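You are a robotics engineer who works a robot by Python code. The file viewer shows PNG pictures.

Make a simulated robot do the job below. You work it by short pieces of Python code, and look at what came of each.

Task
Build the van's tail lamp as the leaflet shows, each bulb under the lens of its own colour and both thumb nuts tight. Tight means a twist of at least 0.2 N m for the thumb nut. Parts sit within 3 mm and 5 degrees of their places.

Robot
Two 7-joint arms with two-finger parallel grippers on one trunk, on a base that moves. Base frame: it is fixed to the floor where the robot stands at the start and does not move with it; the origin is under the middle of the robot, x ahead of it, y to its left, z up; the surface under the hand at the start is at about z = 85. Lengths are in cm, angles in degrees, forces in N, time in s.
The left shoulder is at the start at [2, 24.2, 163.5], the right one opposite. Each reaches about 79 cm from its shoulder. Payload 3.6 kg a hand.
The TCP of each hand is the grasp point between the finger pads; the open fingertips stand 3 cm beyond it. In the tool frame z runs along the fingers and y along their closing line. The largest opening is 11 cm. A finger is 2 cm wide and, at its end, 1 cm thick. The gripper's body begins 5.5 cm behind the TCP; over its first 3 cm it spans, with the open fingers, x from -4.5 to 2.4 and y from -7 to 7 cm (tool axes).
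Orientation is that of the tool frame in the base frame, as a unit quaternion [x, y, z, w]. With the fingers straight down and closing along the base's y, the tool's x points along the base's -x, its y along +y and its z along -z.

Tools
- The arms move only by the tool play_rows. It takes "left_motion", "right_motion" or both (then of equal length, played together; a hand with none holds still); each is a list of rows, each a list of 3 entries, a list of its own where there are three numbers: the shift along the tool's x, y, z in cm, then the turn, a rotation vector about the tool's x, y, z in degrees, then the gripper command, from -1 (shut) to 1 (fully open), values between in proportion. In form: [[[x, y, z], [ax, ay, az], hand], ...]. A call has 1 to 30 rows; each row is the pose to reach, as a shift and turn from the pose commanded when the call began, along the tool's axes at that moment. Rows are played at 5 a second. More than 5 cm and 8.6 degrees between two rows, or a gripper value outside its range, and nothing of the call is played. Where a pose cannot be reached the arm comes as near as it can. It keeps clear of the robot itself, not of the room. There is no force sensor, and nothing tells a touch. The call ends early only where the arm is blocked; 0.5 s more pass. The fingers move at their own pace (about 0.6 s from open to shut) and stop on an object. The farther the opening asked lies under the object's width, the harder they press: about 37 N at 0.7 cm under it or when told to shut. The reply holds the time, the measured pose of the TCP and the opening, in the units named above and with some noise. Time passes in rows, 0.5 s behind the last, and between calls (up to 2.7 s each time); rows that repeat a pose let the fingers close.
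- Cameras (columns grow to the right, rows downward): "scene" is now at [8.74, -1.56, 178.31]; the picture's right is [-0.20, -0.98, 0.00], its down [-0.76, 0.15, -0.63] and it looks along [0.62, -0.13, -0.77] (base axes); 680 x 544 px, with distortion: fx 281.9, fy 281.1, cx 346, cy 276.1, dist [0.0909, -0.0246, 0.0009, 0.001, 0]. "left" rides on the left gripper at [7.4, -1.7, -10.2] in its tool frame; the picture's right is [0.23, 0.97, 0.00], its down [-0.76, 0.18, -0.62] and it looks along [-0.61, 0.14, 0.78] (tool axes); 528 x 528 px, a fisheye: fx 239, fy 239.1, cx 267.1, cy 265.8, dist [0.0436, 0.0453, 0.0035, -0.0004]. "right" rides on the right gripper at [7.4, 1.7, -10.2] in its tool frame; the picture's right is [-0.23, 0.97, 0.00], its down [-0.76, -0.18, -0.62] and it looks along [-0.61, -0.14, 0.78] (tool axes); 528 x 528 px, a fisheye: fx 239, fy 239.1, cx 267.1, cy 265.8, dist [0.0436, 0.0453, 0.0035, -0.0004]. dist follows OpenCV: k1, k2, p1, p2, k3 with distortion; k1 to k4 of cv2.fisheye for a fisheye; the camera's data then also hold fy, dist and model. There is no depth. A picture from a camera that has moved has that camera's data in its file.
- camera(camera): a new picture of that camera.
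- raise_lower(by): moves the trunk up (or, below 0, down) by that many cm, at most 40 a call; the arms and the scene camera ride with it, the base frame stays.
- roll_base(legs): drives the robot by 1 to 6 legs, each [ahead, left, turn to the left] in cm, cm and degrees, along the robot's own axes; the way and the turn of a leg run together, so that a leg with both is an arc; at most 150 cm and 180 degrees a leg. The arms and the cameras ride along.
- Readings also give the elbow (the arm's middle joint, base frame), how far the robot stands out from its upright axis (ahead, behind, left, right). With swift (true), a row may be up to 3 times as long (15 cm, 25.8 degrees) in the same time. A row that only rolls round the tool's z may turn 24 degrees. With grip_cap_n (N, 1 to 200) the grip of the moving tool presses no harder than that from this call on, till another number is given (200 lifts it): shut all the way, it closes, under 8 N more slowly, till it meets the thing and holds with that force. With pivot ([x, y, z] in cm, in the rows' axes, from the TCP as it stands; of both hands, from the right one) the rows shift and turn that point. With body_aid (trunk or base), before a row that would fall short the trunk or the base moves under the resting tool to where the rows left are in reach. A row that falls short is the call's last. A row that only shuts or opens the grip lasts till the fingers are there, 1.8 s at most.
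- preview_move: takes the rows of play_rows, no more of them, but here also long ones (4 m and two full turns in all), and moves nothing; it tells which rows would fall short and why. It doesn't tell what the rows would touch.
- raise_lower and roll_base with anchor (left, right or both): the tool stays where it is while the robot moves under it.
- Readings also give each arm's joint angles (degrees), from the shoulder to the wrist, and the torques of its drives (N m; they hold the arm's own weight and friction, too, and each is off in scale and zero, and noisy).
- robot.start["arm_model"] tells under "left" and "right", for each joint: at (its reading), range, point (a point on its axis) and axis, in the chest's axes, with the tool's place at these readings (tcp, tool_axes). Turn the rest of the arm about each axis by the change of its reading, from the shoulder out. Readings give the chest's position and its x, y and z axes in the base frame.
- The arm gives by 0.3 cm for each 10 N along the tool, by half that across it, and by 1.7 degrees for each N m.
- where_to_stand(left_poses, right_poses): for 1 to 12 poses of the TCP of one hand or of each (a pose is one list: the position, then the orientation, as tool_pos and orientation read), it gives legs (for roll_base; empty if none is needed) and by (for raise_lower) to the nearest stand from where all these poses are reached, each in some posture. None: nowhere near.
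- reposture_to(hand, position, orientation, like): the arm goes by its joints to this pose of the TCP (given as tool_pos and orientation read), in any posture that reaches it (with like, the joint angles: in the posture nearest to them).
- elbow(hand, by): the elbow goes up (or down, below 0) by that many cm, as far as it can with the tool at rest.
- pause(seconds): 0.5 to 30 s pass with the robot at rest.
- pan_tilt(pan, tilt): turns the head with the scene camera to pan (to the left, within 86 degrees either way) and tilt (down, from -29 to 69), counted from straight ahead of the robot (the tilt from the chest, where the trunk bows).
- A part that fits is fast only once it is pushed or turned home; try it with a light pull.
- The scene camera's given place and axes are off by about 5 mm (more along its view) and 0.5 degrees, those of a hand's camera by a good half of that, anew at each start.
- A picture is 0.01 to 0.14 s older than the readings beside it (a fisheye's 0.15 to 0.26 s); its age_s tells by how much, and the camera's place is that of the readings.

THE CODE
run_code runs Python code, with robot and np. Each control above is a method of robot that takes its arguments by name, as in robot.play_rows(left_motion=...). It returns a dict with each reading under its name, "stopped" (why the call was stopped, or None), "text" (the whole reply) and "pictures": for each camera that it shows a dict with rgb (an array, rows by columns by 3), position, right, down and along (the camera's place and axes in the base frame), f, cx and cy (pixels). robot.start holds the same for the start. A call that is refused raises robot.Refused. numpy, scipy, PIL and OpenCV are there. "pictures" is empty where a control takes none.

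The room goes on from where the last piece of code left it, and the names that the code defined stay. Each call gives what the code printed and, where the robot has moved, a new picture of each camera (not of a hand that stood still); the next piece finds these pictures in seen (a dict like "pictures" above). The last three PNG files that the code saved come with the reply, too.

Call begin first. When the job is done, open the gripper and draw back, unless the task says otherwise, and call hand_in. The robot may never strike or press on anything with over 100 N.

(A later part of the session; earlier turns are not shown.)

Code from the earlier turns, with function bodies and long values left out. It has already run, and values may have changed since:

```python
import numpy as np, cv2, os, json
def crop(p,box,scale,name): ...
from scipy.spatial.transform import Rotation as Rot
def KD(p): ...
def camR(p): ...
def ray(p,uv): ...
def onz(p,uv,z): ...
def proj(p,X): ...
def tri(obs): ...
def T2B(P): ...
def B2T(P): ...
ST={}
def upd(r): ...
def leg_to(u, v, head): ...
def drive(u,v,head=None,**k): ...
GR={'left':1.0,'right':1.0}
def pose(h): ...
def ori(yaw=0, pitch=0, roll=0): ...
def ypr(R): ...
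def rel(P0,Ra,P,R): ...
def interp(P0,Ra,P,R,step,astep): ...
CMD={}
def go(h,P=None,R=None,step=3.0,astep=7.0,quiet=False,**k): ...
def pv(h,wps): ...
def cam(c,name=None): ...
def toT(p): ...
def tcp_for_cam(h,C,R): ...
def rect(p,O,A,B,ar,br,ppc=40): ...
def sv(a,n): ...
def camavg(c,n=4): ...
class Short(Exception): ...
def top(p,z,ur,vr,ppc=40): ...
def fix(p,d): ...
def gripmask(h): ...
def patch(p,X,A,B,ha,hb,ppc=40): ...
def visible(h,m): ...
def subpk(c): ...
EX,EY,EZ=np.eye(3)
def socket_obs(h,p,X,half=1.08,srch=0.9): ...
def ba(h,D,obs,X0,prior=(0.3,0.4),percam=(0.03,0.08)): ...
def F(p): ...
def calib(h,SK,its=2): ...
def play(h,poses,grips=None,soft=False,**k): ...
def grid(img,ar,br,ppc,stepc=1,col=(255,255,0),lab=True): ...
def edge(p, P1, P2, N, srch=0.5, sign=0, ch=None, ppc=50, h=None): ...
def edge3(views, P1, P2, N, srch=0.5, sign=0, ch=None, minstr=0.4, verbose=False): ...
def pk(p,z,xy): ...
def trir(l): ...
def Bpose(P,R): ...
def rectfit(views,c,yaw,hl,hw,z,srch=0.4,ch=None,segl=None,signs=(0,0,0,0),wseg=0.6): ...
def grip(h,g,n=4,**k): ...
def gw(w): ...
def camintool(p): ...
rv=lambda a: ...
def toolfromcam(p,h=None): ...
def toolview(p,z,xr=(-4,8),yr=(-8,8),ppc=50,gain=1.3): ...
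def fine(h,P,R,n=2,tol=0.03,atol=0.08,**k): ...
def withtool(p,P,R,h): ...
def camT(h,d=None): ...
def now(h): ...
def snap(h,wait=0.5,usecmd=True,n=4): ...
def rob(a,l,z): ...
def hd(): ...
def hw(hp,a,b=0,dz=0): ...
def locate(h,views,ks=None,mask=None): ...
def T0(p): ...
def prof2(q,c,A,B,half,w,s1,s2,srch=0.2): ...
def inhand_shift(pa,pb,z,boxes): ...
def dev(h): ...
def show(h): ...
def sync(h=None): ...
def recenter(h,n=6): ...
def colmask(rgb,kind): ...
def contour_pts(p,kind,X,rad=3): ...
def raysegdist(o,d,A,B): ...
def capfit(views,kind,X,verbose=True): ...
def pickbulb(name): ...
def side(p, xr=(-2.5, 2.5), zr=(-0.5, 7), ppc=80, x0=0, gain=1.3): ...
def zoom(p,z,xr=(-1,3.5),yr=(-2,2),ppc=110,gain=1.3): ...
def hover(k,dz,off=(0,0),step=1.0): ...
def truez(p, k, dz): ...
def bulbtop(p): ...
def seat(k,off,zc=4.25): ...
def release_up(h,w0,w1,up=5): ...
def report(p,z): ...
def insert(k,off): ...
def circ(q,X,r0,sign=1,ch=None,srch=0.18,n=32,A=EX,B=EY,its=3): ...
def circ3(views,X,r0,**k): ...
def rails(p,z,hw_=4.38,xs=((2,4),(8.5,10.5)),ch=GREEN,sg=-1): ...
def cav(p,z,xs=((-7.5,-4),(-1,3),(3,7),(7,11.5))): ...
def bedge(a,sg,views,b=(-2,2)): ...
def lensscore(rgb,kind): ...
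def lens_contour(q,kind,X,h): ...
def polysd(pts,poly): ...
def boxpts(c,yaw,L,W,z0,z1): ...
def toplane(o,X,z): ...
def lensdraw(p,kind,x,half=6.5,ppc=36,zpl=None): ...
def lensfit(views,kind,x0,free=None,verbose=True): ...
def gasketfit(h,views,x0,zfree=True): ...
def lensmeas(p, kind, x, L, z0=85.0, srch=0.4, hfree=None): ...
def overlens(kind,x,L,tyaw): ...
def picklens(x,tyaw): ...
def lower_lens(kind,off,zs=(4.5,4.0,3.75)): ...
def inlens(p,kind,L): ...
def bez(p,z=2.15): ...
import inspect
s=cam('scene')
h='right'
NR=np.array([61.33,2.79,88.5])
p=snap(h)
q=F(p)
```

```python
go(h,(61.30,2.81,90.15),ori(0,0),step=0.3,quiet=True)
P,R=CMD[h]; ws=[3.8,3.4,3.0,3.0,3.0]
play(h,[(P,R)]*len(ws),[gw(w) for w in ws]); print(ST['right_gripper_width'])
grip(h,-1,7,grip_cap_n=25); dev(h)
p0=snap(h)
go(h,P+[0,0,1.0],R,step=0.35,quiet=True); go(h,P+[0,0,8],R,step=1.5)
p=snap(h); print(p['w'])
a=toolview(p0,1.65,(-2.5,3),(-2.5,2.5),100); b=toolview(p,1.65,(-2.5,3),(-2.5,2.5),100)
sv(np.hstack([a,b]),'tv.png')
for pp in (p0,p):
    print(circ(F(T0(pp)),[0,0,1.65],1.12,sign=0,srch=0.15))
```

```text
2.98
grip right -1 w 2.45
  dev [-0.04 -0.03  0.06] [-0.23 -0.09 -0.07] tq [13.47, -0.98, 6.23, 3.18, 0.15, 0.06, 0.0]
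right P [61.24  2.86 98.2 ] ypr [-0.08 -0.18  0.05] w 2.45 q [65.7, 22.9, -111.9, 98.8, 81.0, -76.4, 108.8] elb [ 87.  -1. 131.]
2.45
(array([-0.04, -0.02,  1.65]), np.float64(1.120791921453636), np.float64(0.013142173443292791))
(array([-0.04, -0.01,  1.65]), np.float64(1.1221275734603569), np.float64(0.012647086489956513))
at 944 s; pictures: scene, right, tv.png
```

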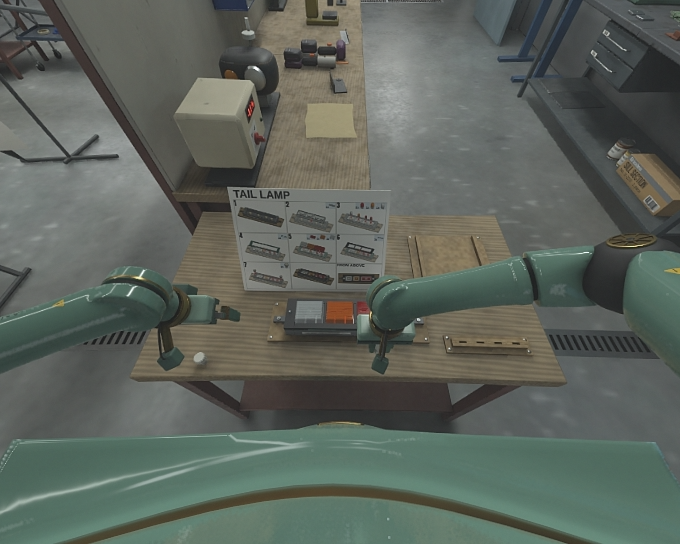

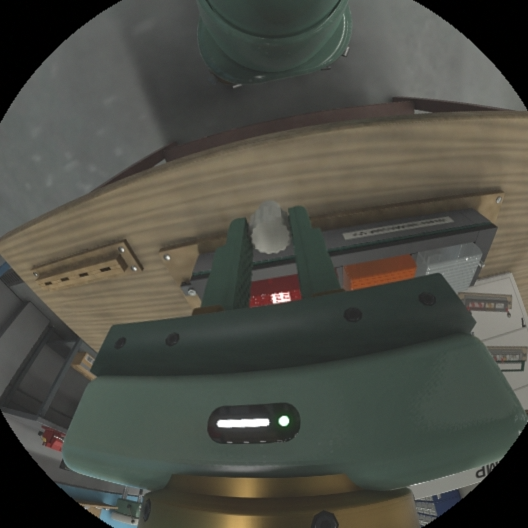

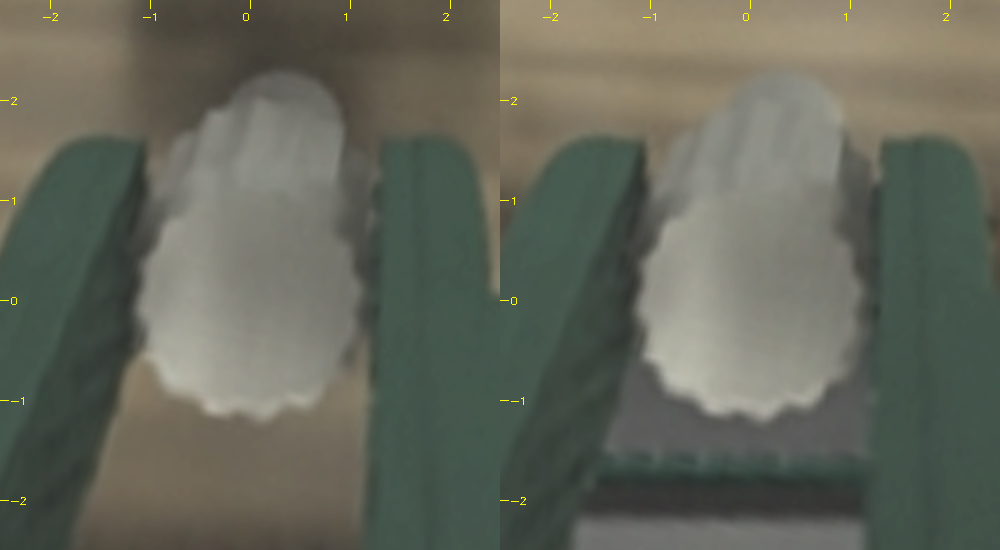

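```python
SR=np.array([70.24,14.12,91.7])
go(h,(63,5,100),ori(0,0),quiet=True); go(h,(SR[0],SR[1],100),ori(0,0),quiet=True); go(h,(SR[0],SR[1],98),ori(0,0),step=1)
print(ST["right joints allow a turn about the tool's z of"])
pv(h,[((SR[0],SR[1],98),ori(y,0)) for y in (60,120,179)])
pv(h,[((SR[0],SR[1],96),ori(y,0)) for y in (-45,-80)])
p=snap(h); v0=p
sv(toolview(p,98-91.7,(-2.5,3),(-3,3),110),'tv.png')
print(circ(F(p),SR,0.25,sign=-1,srch=0.12))
```

```text
right P [70.19 14.05 98.01] ypr [ 0.   -0.24  0.04] w 2.45 q [67.7, 28.6, -107.1, 78.7, 92.7, -70.0, 76.9] elb [ 89.  -1. 133.]
[90.0, -240.0]
every row is in reach
every row is in reach
(array([70.15, 13.93, 91.7 ]), np.float64(0.311545733828386), np.float64(0.012678881386423885))
at 948 s; pictures: scene, right, tv.png
```

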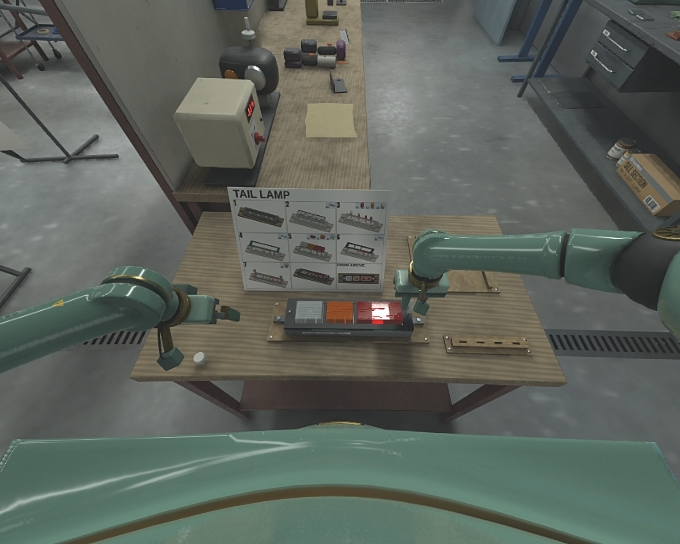

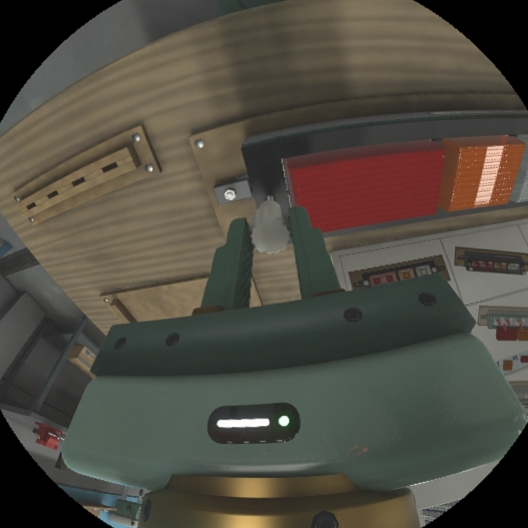

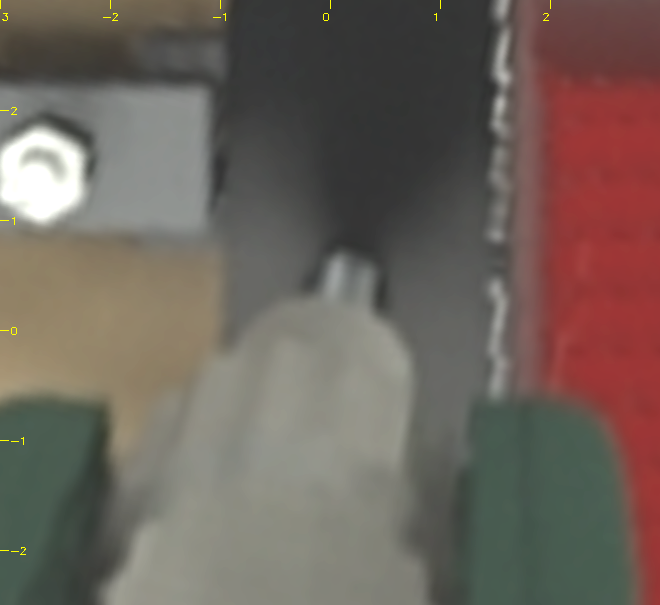

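```python
def yawto(h,P,y0,y1,step=8,**k):
    P0=CMD[h][0]; P=np.array(P,float); n=max(1,int(np.ceil(abs(y1-y0)/step)))
    return play(h,[(P0+(P-P0)*i/n,ori(y0+(y1-y0)*i/n,0)) for i in range(1,n+1)],**k)
Ph=np.array([SR[0],SR[1],99.8])
go(h,Ph,ori(0,0),step=1,quiet=True)
sviews=[snap(h)]; ims=[toolview(sviews[-1],99.8-91.7,(-2,2),(-2,2),90)]
for y0,y1 in ((0,70),(70,140),(140,200)):
    yawto(h,Ph,y0,y1); sviews.append(snap(h)); dev(h); print(ST['right_joint angles'])
    ims.append(toolview(sviews[-1],99.8-91.7,(-2,2),(-2,2),90))
sv(np.hstack(ims),'tv.png')
sv(np.hstack([grid(top(F(p),91.7,(68.7,71.7),(12.6,15.6),120)*1.5,(68.7,71.7),(12.6,15.6),120,0.5) for p in sviews]),'tp.png')
for p in sviews: print(p['meas'][0]-Ph, p['read'][0]-Ph)
```

```text
dev [-0.1 -0.1  0. ] [-0.25 -0.19 -0.29] tq [16.3, 0.56, 7.3, 2.03, 0.15, 0.05, 0.01]
[68.5, 30.0, -105.1, 81.8, 93.3, -73.6, 9.1]
  dev [-0.16 -0.02 -0.05] [-0.29  0.06 -0.19] tq [16.24, 0.59, 7.26, 1.76, 0.1, 0.09, 0.03]
[67.9, 30.2, -103.9, 81.7, 93.1, -74.3, -61.2]
  dev [ 0.01 -0.04  0.02] [-0.2   0.07 -0.2 ] tq [16.26, 0.56, 7.44, 1.86, 0.19, 0.05, 0.01]
[67.1, 30.4, -103.1, 81.6, 92.6, -74.6, -121.3]
[ 0.01 -0.02 -0.01] [-0.06 -0.08 -0.12]
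[-0.12 -0.11  0.03] [-0.06 -0.1  -0.07]
[-0.23 -0.01 -0.08] [ 0.02 -0.05  0.01]
[ 0.04 -0.05  0.06] [-0.07 -0.03 -0.07]
at 957 s; pictures: scene, right, tv.png, tp.png
```

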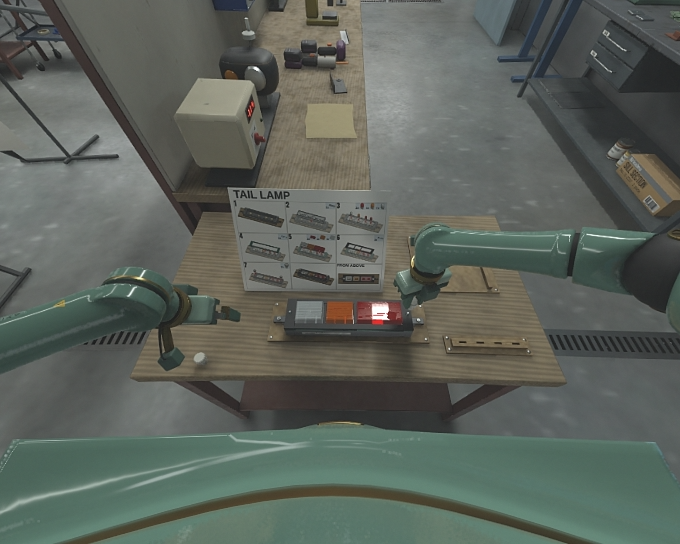

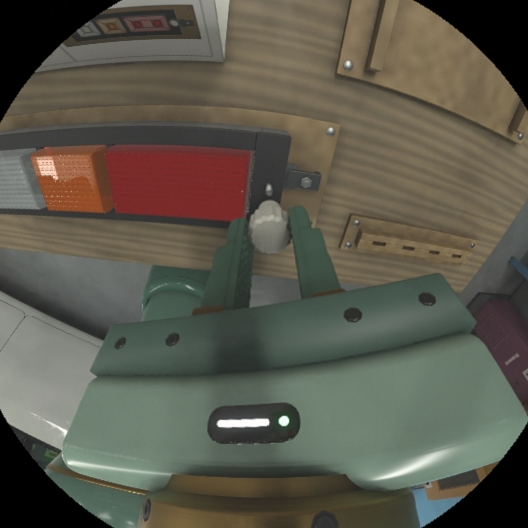

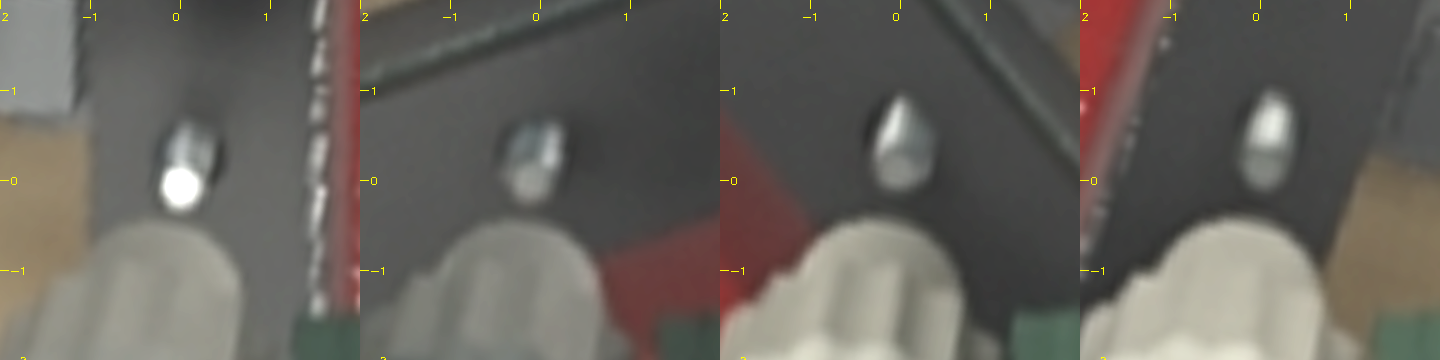

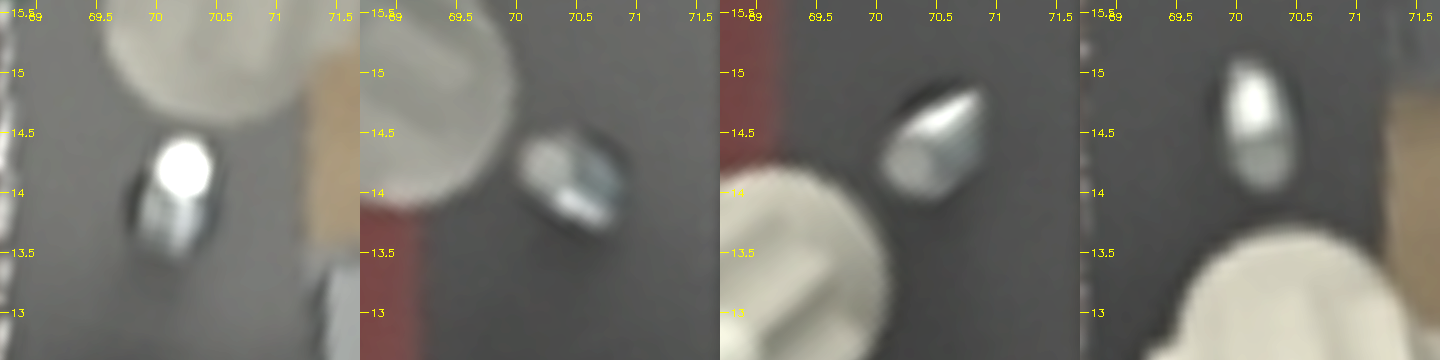

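```python
SR=np.array([70.25,14.21,91.7]); OFFN={'right':np.array([-0.04,-0.01,0])}
def nutpose(h,S,z,yaw):
    R=ori(yaw,0); P=np.array([S[0],S[1],z])-R@OFFN[h]; return P,R
def tqavg(h,n=5):
    T=[];Pz=[]
    for i in range(n):
        r=robot.camera(camera=h)
        T.append(r[h+'_joint torques'] if h+'_joint torques' in r else None)
    return T
r=robot.camera(camera=h); print([k for k in r.keys()])
go(h,*nutpose(h,SR,97.6,200),step=0.8,quiet=True)
dl=[]
for z in (97.3,97.1,96.9,96.75,96.6):
    go(h,*nutpose(h,SR,z,200),quiet=True); p=snap(h,wait=0); dl.append(p)
    print(z,np.round(p['meas'][0][2]-z,2),np.round(p['read'][0][2]-z,2),ST[h+'_joint torques'],ST[h+'_gripper_width'])
sv(np.hstack([toolview(p,5.15,(-2,2.5),(-2,2),70) for p in dl]),'tv.png')
```

```text
['stopped', 'text', 'taken', 'pictures']
97.3 0.15 0.06 [16.14, 0.71, 7.03, 2.28, 0.05, 0.12, 0.05] 2.45
97.1 0.01 0.06 [16.09, 0.03, 7.25, 2.1, 0.03, 0.06, 0.05] 2.45
96.9 0.01 -0.06 [15.96, 0.12, 7.13, 2.07, 0.04, 0.08, 0.02] 2.45
96.75 0.09 -0.08 [15.66, 0.12, 6.87, 2.4, 0.06, 0.14, 0.02] 2.45
96.6 0.06 -0.08 [16.14, -0.01, 7.32, 1.98, 0.24, 0.03, -0.05] 2.45
at 960 s; pictures: scene, right, tv.png
```

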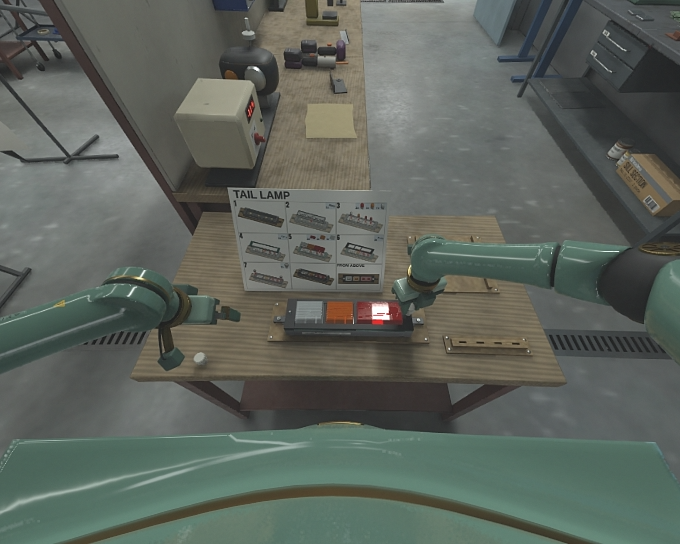

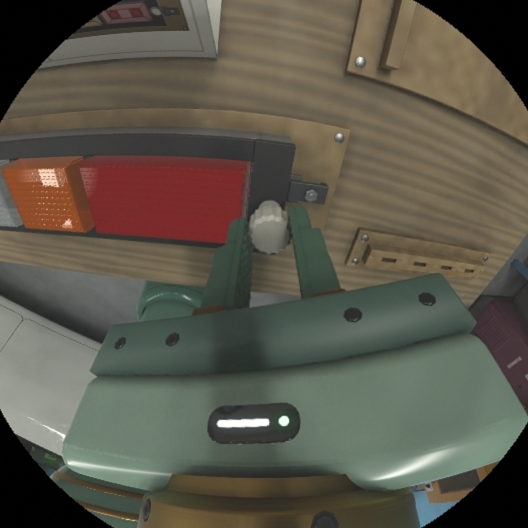

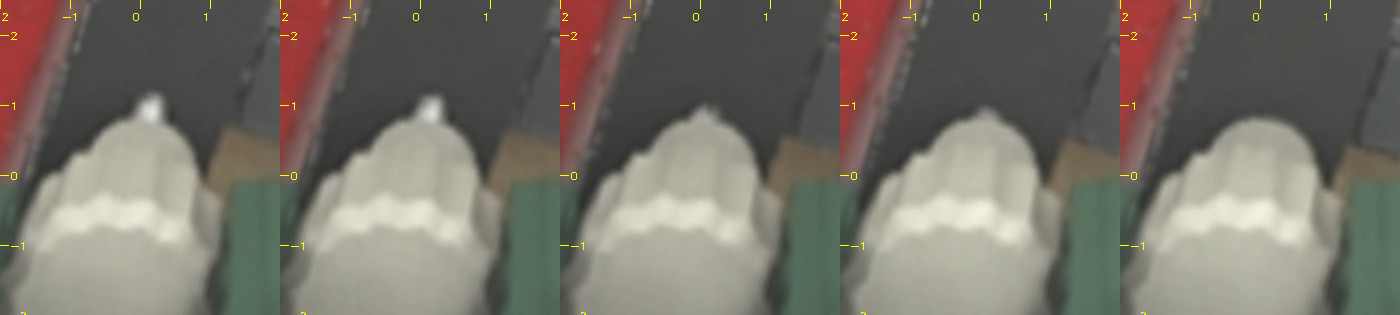

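```python
def probe(h,S,yaw,zs,t0,thr=1.8):
    out=[]
    for z in zs:
        go(h,*nutpose(h,S,z,yaw),quiet=True); p=snap(h,wait=0); out.append(p)
        tq=ST[h+'_joint torques']
        print(round(z,2),np.round(p['meas'][0][2]-z,2),np.round(p['read'][0][2]-z,2),tq,ST[h+'_gripper_width'],circ(F(T0(p)),[0,0,1.65],1.12,sign=0,srch=0.15)[0])
        if abs(tq[0]-t0)>thr: break
    return out
dl=probe(h,SR,200,np.arange(96.45,95.4,-0.15),16.0)
sv(np.hstack([toolview(p,5.15,(-2,2.5),(-2,2),70) for p in dl[-4:]]),'tv.png')
```

```text
96.45 0.16 0.01 [16.02, 0.01, 7.12, 1.75, 0.1, 0.1, -0.01] 2.45 [-0.03  0.02  1.65]
96.3 -0.01 0.0 [16.55, 0.03, 7.13, 1.94, 0.08, 0.09, -0.05] 2.45 [-0.02  0.01  1.65]
96.15 0.03 -0.05 [16.81, 0.92, 7.5, 1.78, 0.11, 0.12, -0.05] 2.45 [-0.03  0.02  1.65]
96.0 0.19 0.1 [14.7, 0.13, 6.5, 1.43, -0.01, 0.22, -0.04] 2.45 [-0.01  0.03  1.65]
95.85 0.33 0.25 [13.94, 0.01, 6.3, 0.89, -0.29, 0.4, -0.02] 2.45 [-0.01  0.01  1.65]
at 963 s; pictures: scene, right, tv.png
```

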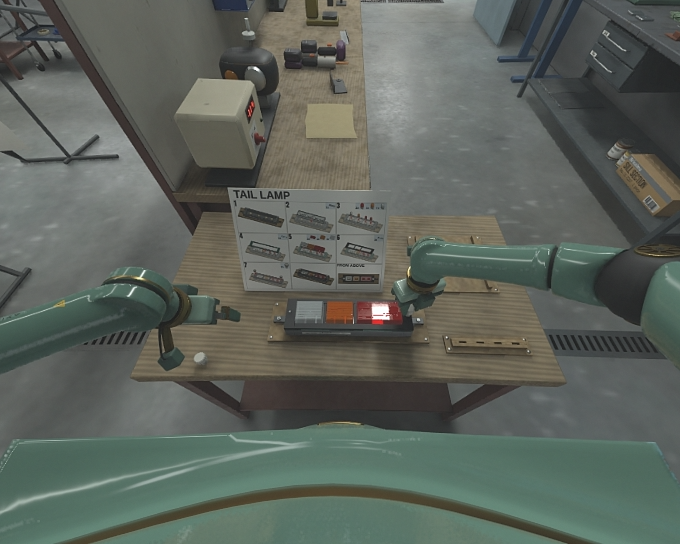

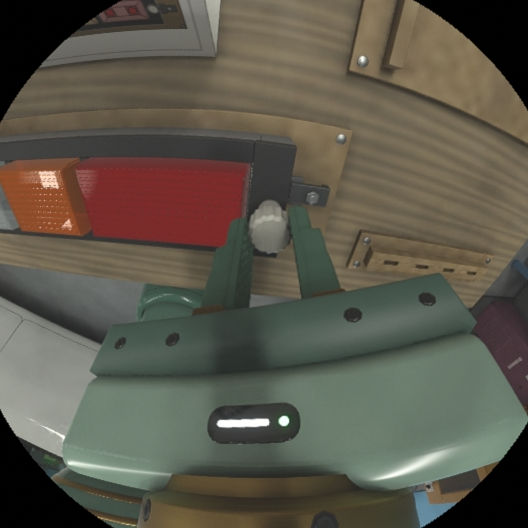

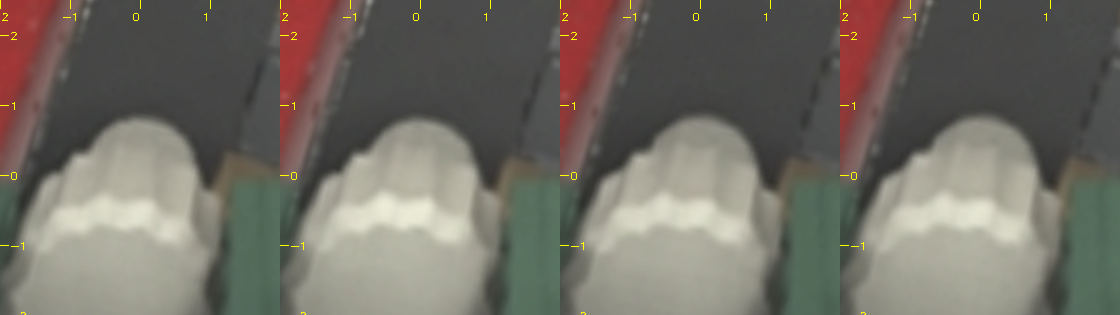

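```python
YAW={'right':200}
def spin(h,S,z1,y1,step=8):
    y0=YAW[h]; z0=CMD[h][0][2]; n=max(1,int(np.ceil(abs(y1-y0)/step)))
    r=play(h,[nutpose(h,S,z0+(z1-z0)*i/n,y0+(y1-y0)*i/n) for i in range(1,n+1)]); YAW[h]=y1; return r
def rep(h,wait=0):
    p=snap(h,wait=wait); Pc,Rc=CMD[h]; Pm,Rm=p['meas']; Pr,Rr=p['read']
    print('yaw',YAW[h],'z',round(Pc[2],2),'dP',np.round(0.6*Pm+0.4*Pr-Pc,2),'dyaw %.2f %.2f'%(Rot.from_matrix(Rm@Rc.T).as_rotvec(degrees=True)[2],Rot.from_matrix(Rr@Rc.T).as_rotvec(degrees=True)[2]),'tq',ST[h+'_joint torques'],'q7',ST[h+'_joint angles'][6],'w',ST[h+'_gripper_width'])
    return p
sp=[]
for y in range(170,-71,-30):
    spin(h,SR,95.85,y); sp.append(rep(h))
    if abs(ST[h+'_joint torques'][6])>0.25: break
sv(np.hstack([toolview(p,1.65,(-2,2.8),(-2,2),70) for p in sp[::2]]),'tv.png')
```

```text
yaw 170 z 95.85 dP [-0.09 -0.01  0.18] dyaw -0.16 0.09 tq [13.93, 1.32, 5.8, 0.99, -0.19, 0.08, 0.06] q7 -95.8 w 2.45
yaw 140 z 95.85 dP [-0.1  -0.01  0.31] dyaw 0.03 0.06 tq [14.2, 1.5, 6.15, 1.19, -0.2, 0.03, 0.03] q7 -65.7 w 2.45
yaw 110 z 95.85 dP [-0.18  0.03  0.26] dyaw 0.20 0.39 tq [13.56, 1.2, 5.9, 1.04, -0.1, 0.05, 0.02] q7 -36.0 w 2.45
yaw 80 z 95.85 dP [-0.12  0.06  0.26] dyaw 0.23 0.40 tq [14.32, 1.14, 5.83, 1.09, -0.24, 0.01, 0.0] q7 -6.0 w 2.45
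yaw 50 z 95.85 dP [-0.16  0.    0.24] dyaw 0.18 0.49 tq [12.88, 0.81, 4.9, 1.5, 0.29, -0.16, 0.03] q7 24.2 w 2.45
yaw 20 z 95.85 dP [-0.1   0.09  0.21] dyaw 0.02 0.11 tq [13.8, 1.34, 5.69, 1.61, 0.27, -0.08, 0.01] q7 54.6 w 2.45
yaw -10 z 95.85 dP [-0.09  0.05  0.21] dyaw 0.03 0.09 tq [13.39, 0.26, 6.06, 1.53, 0.05, 0.34, -0.03] q7 84.3 w 2.45
yaw -40 z 95.85 dP [-0.08  0.01  0.19] dyaw 0.16 0.28 tq [14.04, 0.03, 6.25, 1.2, -0.12, 0.23, 0.03] q7 114.3 w 2.45
yaw -70 z 95.85 dP [-0.   -0.08  0.2 ] dyaw 0.06 0.16 tq [13.42, 0.42, 6.14, 1.41, 0.05, 0.29, 0.04] q7 144.4 w 2.45
at 973 s; pictures: scene, right, tv.png
```

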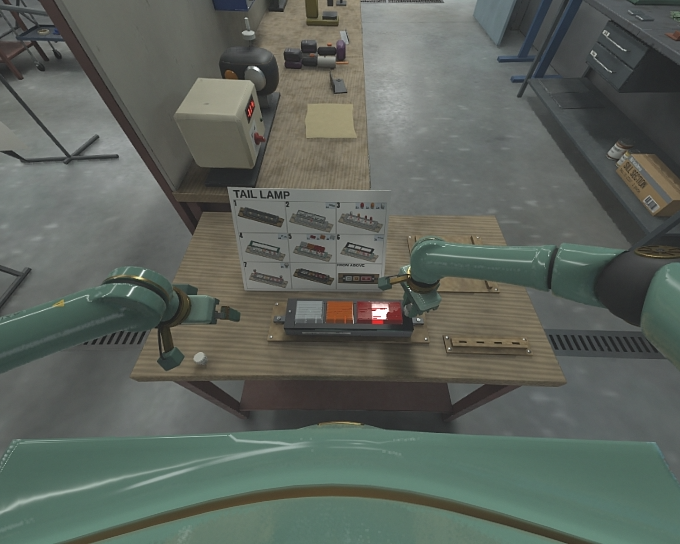

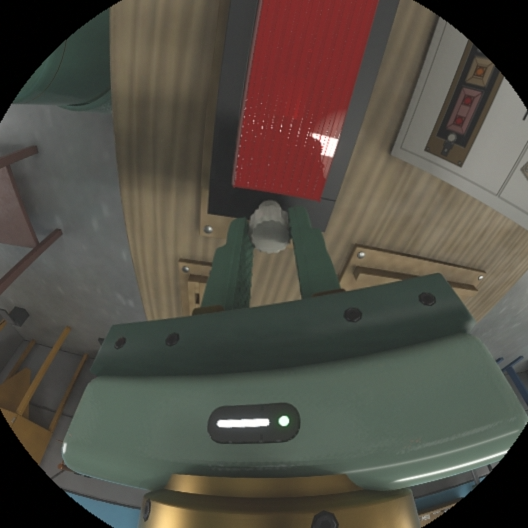

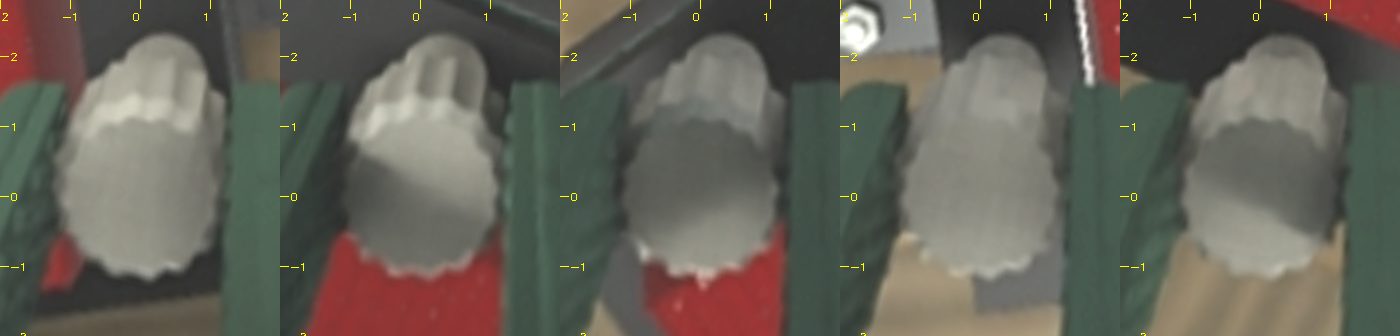

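```python
OFFN['right']=np.zeros(3)
def roll(h,y1,step=23.5,**k):
    y0=YAW[h]; P=CMD[h][0]; n=max(1,int(np.ceil(abs(y1-y0)/step)))
    r=play(h,[(P,ori(y0+(y1-y0)*i/n,0)) for i in range(1,n+1)],**k); YAW[h]=y1; return r
def setz(h,S,z):
    go(h,*nutpose(h,S,z,YAW[h]),quiet=True)
def knob(p,zt=1.65):
    X,r,res=circ(F(T0(p)),[0,0,zt],1.12,sign=0,srch=0.15); return X,r,res
def knobray(p,zt=1.65):
    X,r,res=knob(p,zt); Pc,Rc=CMD[p['h']]; q=F(p); return (q,proj(q,Pc+Rc@X)),X,r,res
def unwind(h,S,z,ya,w=3.5):
    setz(h,S,z); P,R=CMD[h]; play(h,[(P,R)]*3,[gw(w)]*3)
    obs=[]; ims=[]
    y0=YAW[h]
    for y in (y0,(y0+ya)/2,ya):
        if y!=y0: roll(h,y)
        p=snap(h,wait=0.5); o,X,r,res=knobray(p); obs.append(o); ims.append(toolview(p,1.65,(-2,2.8),(-2.2,2.2),70))
        print('   knob',np.round(X[:2],3),round(r,3),round(res,3),'w',p['w'])
    T=tri(obs); print('top',np.round(T[0],3),T[1:]); sv(np.hstack(ims),'tv.png'); return T[0]
KT=[unwind(h,SR,96.03,230)]
```

```text
knob [-0.02  0.02] 1.142 0.022 w 3.47
   knob [0.01 0.03] 1.132 0.023 w 3.47
   knob [-0.1  -0.01] 1.162 0.035 w 3.47
top [70.27 14.19 94.42] ([0.89, 0.33, 0.67],)
at 980 s; pictures: scene, right, tv.png
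```

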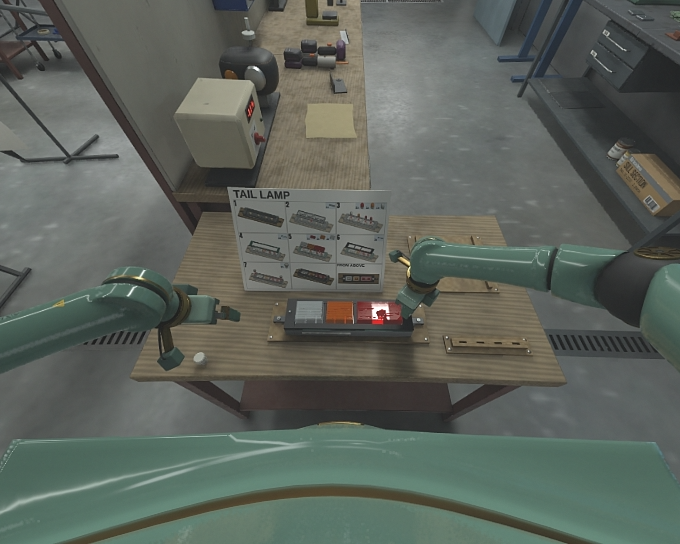

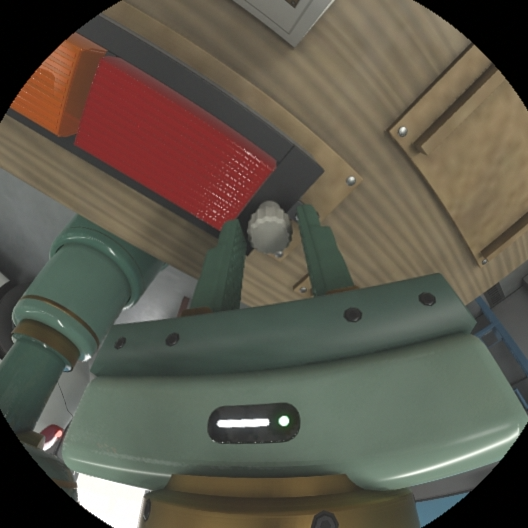

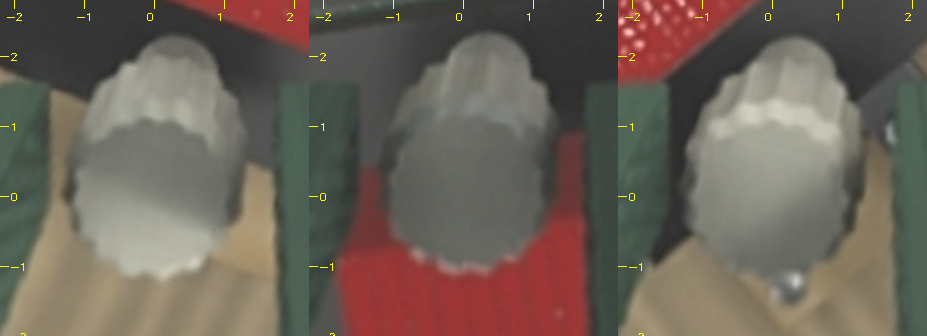

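```python
TQ0={'right':0.0,'left':-0.22}
def stroke(h,S,ztop,ya,yb,cap=12,push=0.1,nseg=4,thr=0.14,verbose=False):
    z=ztop+1.65; setz(h,S,z)
    P,R=CMD[h]; play(h,[(P,R)]*5,[-1]*5,grip_cap_n=cap)
    setz(h,S,z-push); L=[]
    for i in range(1,nseg+1):
        roll(h,ya+(yb-ya)*i/nseg); t=ST[h+'_joint torques'][6]; L.append((round(YAW[h]),t,ST[h+'_joint torques'][0],ST[h+'_gripper_width']))
        if abs(t-TQ0[h])>thr: print('stroke',L); return True
    print('stroke',L); return False
for i in range(3):
    hit=stroke(h,SR,KT[-1][2],230,-80)
    if hit: break
    KT.append(unwind(h,SR,KT[-1][2]+1.65-0.06,230))
```

```text
stroke [(152, -0.08, 16.19, 2.52), (75, 0.05, 15.79, 2.52), (-2, 0.03, 16.15, 2.52), (-80, -0.06, 17.61, 2.52)]
   knob [0.04 0.02] 1.145 0.038 w 3.5
   knob [0.   0.06] 1.124 0.018 w 3.5
   knob [0.02 0.01] 1.13 0.025 w 3.5
top [70.23 14.2  94.32] ([0.4, 0.67, 0.37],)
stroke [(152, 0.04, 15.66, 2.52), (75, 0.01, 15.62, 2.52), (-2, -0.01, 14.89, 2.52), (-80, -0.09, 16.04, 2.52)]
   knob [ 0.04 -0.06] 1.157 0.021 w 3.5
   knob [-0.03 -0.02] 1.131 0.021 w 3.5
   knob [-0.01 -0.07] 1.118 0.021 w 3.5
top [70.22 14.18 94.28] ([0.66, 0.96, 0.32],)
stroke [(152, 0.04, 15.88, 2.44), (75, 0.04, 16.66, 2.44), (-2, -0.03, 14.38, 2.44), (-80, -0.05, 17.94, 2.44)]
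   knob [0.09 0.01] 1.142 0.023 w 3.47
   knob [0.04 0.07] 1.133 0.021 w 3.47
   knob [0.02 0.04] 1.125 0.023 w 3.47
top [70.25 14.19 94.13] ([0.47, 0.69, 0.84],)
at 1025 s; pictures: scene, tv.png
```

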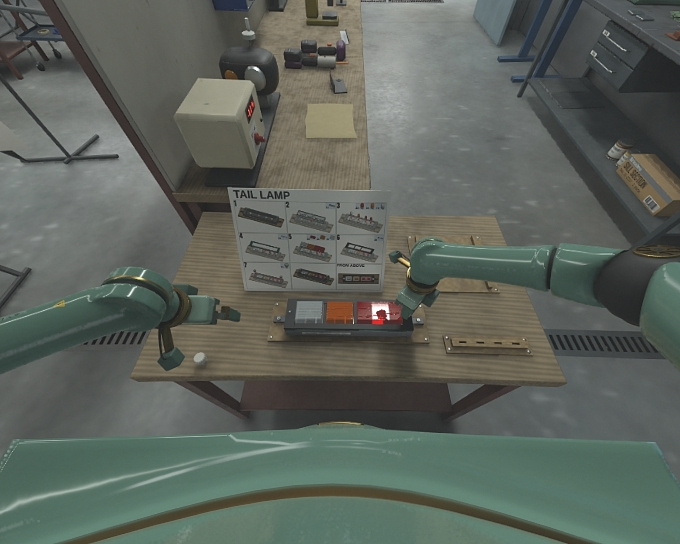

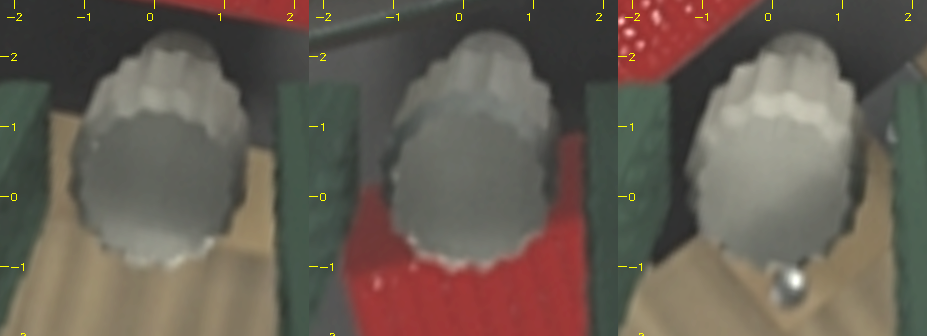

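```python
for i in range(3):
    hit=stroke(h,SR,KT[-1][2],230,-80,nseg=14,push=0.12,thr=0.13)
    if hit: break
    KT.append(unwind(h,SR,KT[-1][2]+1.65-0.09,230))
p=rep(h); sv(toolview(p,1.65,(-2,2.8),(-2.2,2.2),110),'tv2.png')
```

```text
stroke [(208, 0.05, 16.08, 2.49), (186, 0.02, 14.82, 2.49), (164, 0.04, 13.95, 2.49), (141, 0.05, 13.77, 2.49), (119, -0.07, 14.05, 2.49), (97, -0.09, 15.64, 2.49), (75, 0.01, 15.98, 2.49), (53, 0.1, 16.0, 2.49), (31, 0.05, 15.99, 2.49), (9, 0.14, 16.19, 2.49)]
yaw 8.571428571428584 z 95.66 dP [-0.12 -0.18 -0.01] dyaw -0.24 -0.06 tq [16.19, 0.37, 7.26, 1.65, 0.06, 0.19, 0.14] q7 65.7 w 2.49
at 1034 s; pictures: scene, right, tv2.png
```

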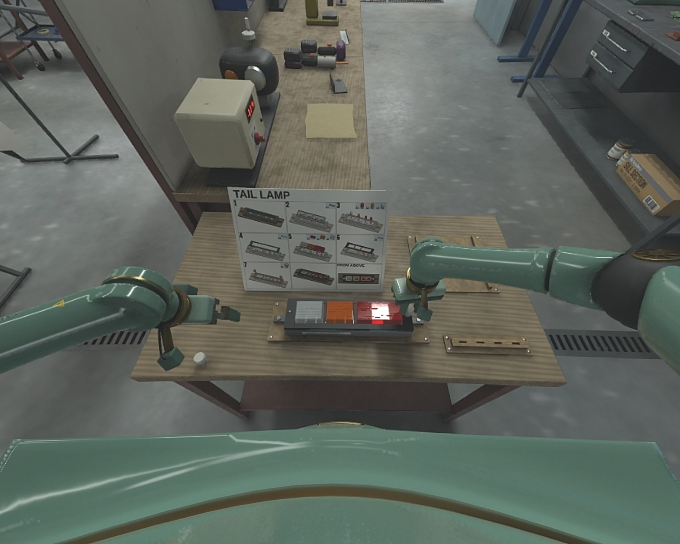

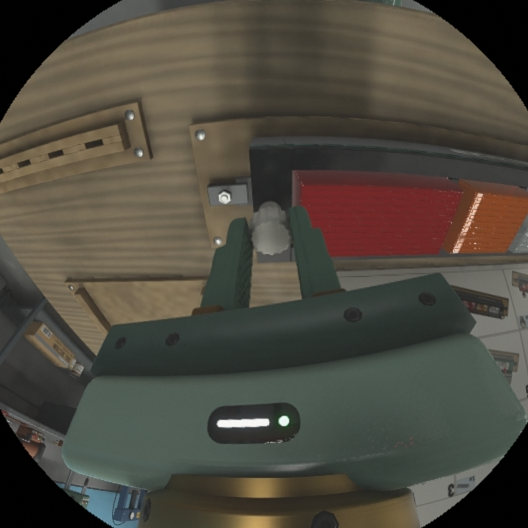

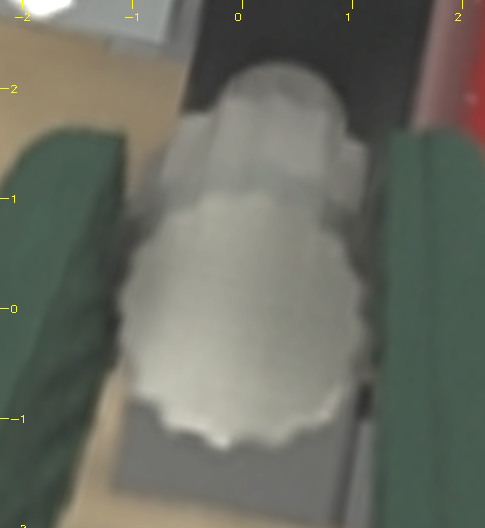

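```python
def tq7(h,n=5):
    L=[]
    for i in range(n):
        upd(robot.pause(seconds=0.5)); L.append(ST[h+'_joint torques'][6])
    return float(np.mean(L)),L
print(tq7(h,6))
ims=[]
for y in (0,-10,-20,-30):
    roll(h,y); t=tq7(h,4); print(y,t); p=snap(h,wait=0); ims.append(toolview(p,1.65,(-2,2.8),(-2,2),80))
    if abs(t[0])>0.2: break
sv(np.hstack(ims),'tv.png')
```

```text
(-0.045000000000000005, [-0.01, -0.06, -0.06, -0.06, -0.04, -0.04])
0 (0.015000000000000001, [0.04, 0.0, 0.01, 0.01])
-10 (-0.002500000000000001, [-0.01, 0.03, -0.02, -0.01])
-20 (0.0275, [0.08, 0.0, 0.01, 0.02])
-30 (0.0075, [0.02, 0.02, -0.02, 0.01])
at 1048 s; pictures: scene, right, tv.png
```

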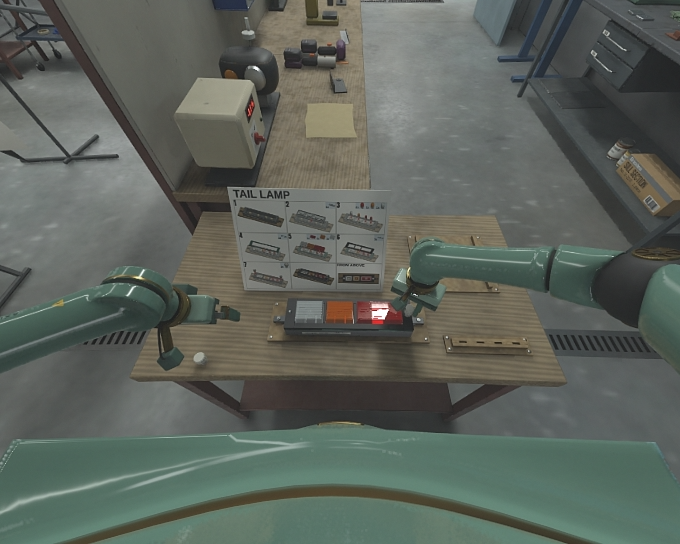

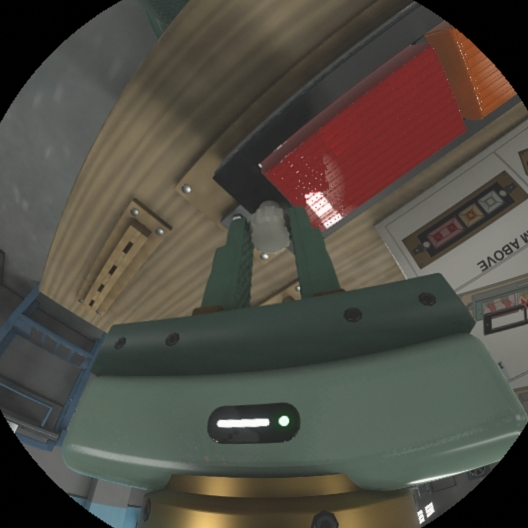

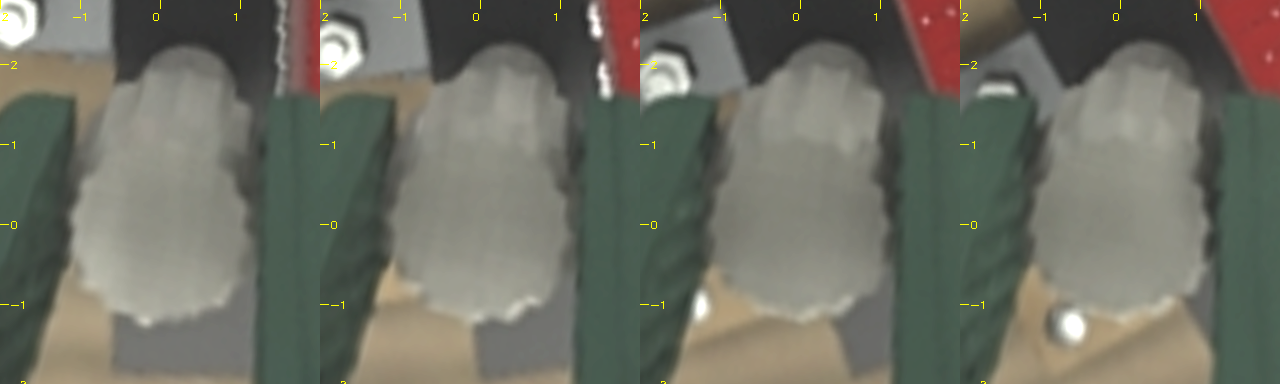

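```python
def runon(h,yb,step=22,thr=0.11):
    L=[]; y0=YAW[h]; n=max(1,int(np.ceil(abs(yb-y0)/step)))
    for i in range(1,n+1):
        roll(h,y0+(yb-y0)*i/n); t=ST[h+'_joint torques'][6]-TQ0[h]; L.append((round(YAW[h]),round(t,2)))
        if abs(t)>thr:
            t2=tq7(h,3)[0]-TQ0[h]; L.append(('avg',round(t2,2)))
            if abs(t2)>0.09: print('run',L,ST[h+'_gripper_width']); return True
    print('run',L,ST[h+'_gripper_width']); return False
def stroke2(h,S,ztop,yb,cap=12,push=0.1):
    z=ztop+1.65; setz(h,S,z)
    P,R=CMD[h]; play(h,[(P,R)]*5,[-1]*5,grip_cap_n=cap)
    setz(h,S,z-push); return runon(h,yb)
hit=runon(h,-80)
for i in range(3):
    if hit: break
    KT.append(unwind(h,SR,KT[-1][2]+1.65-0.09,230))
    hit=stroke2(h,SR,KT[-1][2],-80)
p=rep(h); sv(toolview(p,1.65,(-2,2.8),(-2.2,2.2),110),'tv2.png'); print(hit)
```

```text
run [(-47, 0.07), (-63, 0.01), (-80, 0.18), ('avg', 0.02)] 2.44
   knob [-0.06  0.01] 1.163 0.027 w 3.45
   knob [-0.01  0.01] 1.131 0.016 w 3.45
   knob [-0.05  0.06] 1.172 0.024 w 3.45
top [70.29 14.22 94.08] ([0.15, 0.64, 0.64],)
run [(209, 0.21), ('avg', 0.08), (189, 0.22), ('avg', 0.08), (168, 0.08), (147, 0.22), ('avg', 0.04), (127, 0.19), ('avg', 0.04), (106, 0.17), ('avg', 0.03), (85, 0.17), ('avg', 0.07), (65, 0.09), (44, 0.2), ('avg', 0.08), (23, -0.09), (3, 0.08), (-18, 0.17), ('avg', 0.07), (-39, -0.01), (-59, 0.12), ('avg', 0.04), (-80, 0.15), ('avg', 0.08)] 2.47
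   knob [-0.11 -0.03] 1.155 0.027 w 3.47
   knob [-0.08  0.06] 1.14 0.014 w 3.47
   knob [-0.09 -0.04] 1.165 0.029 w 3.47
top [70.25 14.17 94.13] ([0.63, 0.79, 0.31],)
run [(209, 0.17), ('avg', 0.06), (189, 0.23), ('avg', 0.09)] 2.47
yaw 188.66666666666666 z 95.68 dP [ 0.01 -0.12  0.05] dyaw -0.08 0.01 tq [15.98, 0.39, 6.61, 1.87, 0.14, 0.21, 0.11] q7 -114.7 w 2.47
True
at 1099 s; pictures: scene, right, tv.png, tv2.png
```

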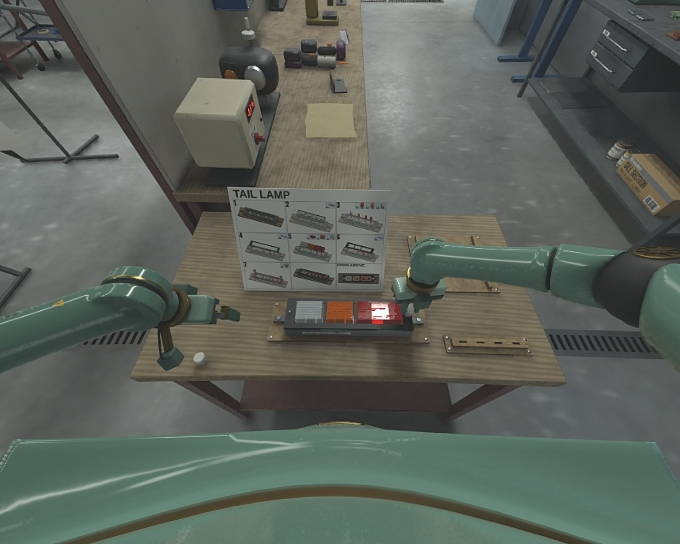

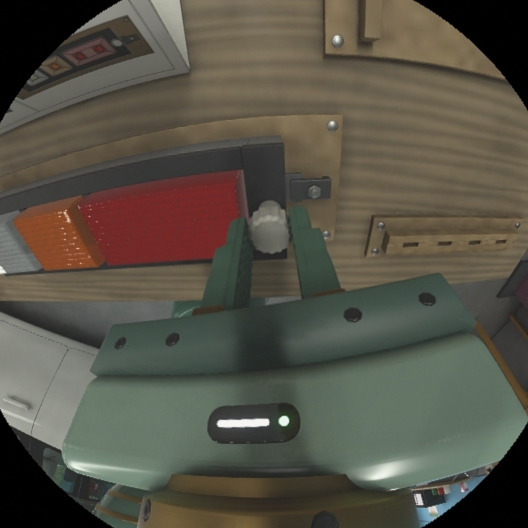

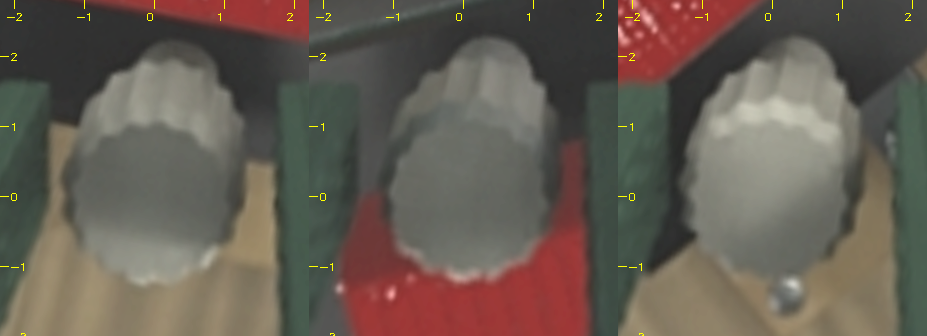

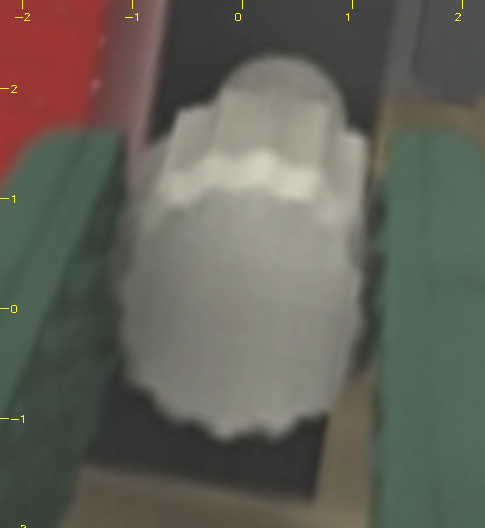

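```python
def flute(p,zt=1.65,nf=16):
    # phase (deg, about the vertical, table frame, modulo 22.5) of the flutes at the rim of the top face
    q=F(T0(p)); X,r,res=knob(p,zt); th=np.radians(np.arange(0,360,2.0)); rr=np.linspace(-0.12,0.12,9)
    W=X+(r+rr)[None,:,None]*(np.cos(th)[:,None]*EX+np.sin(th)[:,None]*EY)[:,None,:]
    m=proj(q,W).astype(np.float32); g=q['rgb'].astype(np.float32).mean(2); v=cv2.remap(g,m[...,0],m[...,1],cv2.INTER_CUBIC)
    sgn=np.sign(cv2.blur((v[:,0]-v[:,-1])[:,None],(1,21))[:,0]); s=v.mean(1); s=(s-cv2.blur(s[:,None],(1,11))[:,0])*sgn
    w=(np.cos(th)<-0.2).astype(float)
    c=(s*w*np.exp(-1j*nf*th)).sum(); return round(float(np.degrees(-np.angle(c))/nf),1),round(float(abs(c)/w.sum()),1)
P,R=CMD[h]; play(h,[(P,R)]*4,[-1]*4,grip_cap_n=24); print(ST[h+'_gripper_width'])
ims=[]; p=snap(h); print(flute(p)); ims.append(toolview(p,1.65,(-1.6,2.6),(-1.6,1.6),70))
for i in range(5):
    roll(h,YAW[h]-4); t=ST[h+'_joint torques'][6]; p=snap(h,wait=0); t2=tq7(h,2)[1]
    print(round(YAW[h],1),t,t2,flute(p),ST[h+'_gripper_width'],ST[h+'_joint angles'][6]); ims.append(toolview(p,1.65,(-1.6,2.6),(-1.6,1.6),70))
    if t>0.45: break
sv(np.hstack(ims),'tv.png')
```

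```text
2.44
(7.3, 1.9)
184.7 0.36 [0.17, 0.1] (6.5, 1.9) 2.44 -111.0
180.7 0.35 [0.2, 0.17] (5.9, 1.9) 2.44 -107.0
176.7 0.39 [0.16, 0.13] (7.0, 1.7) 2.44 -103.2
172.7 0.38 [0.23, 0.13] (7.1, 1.8) 2.44 -99.1
168.7 0.3 [0.15, 0.11] (5.9, 2.1) 2.45 -94.8
at 1108 s; pictures: scene, right, tv.png
```

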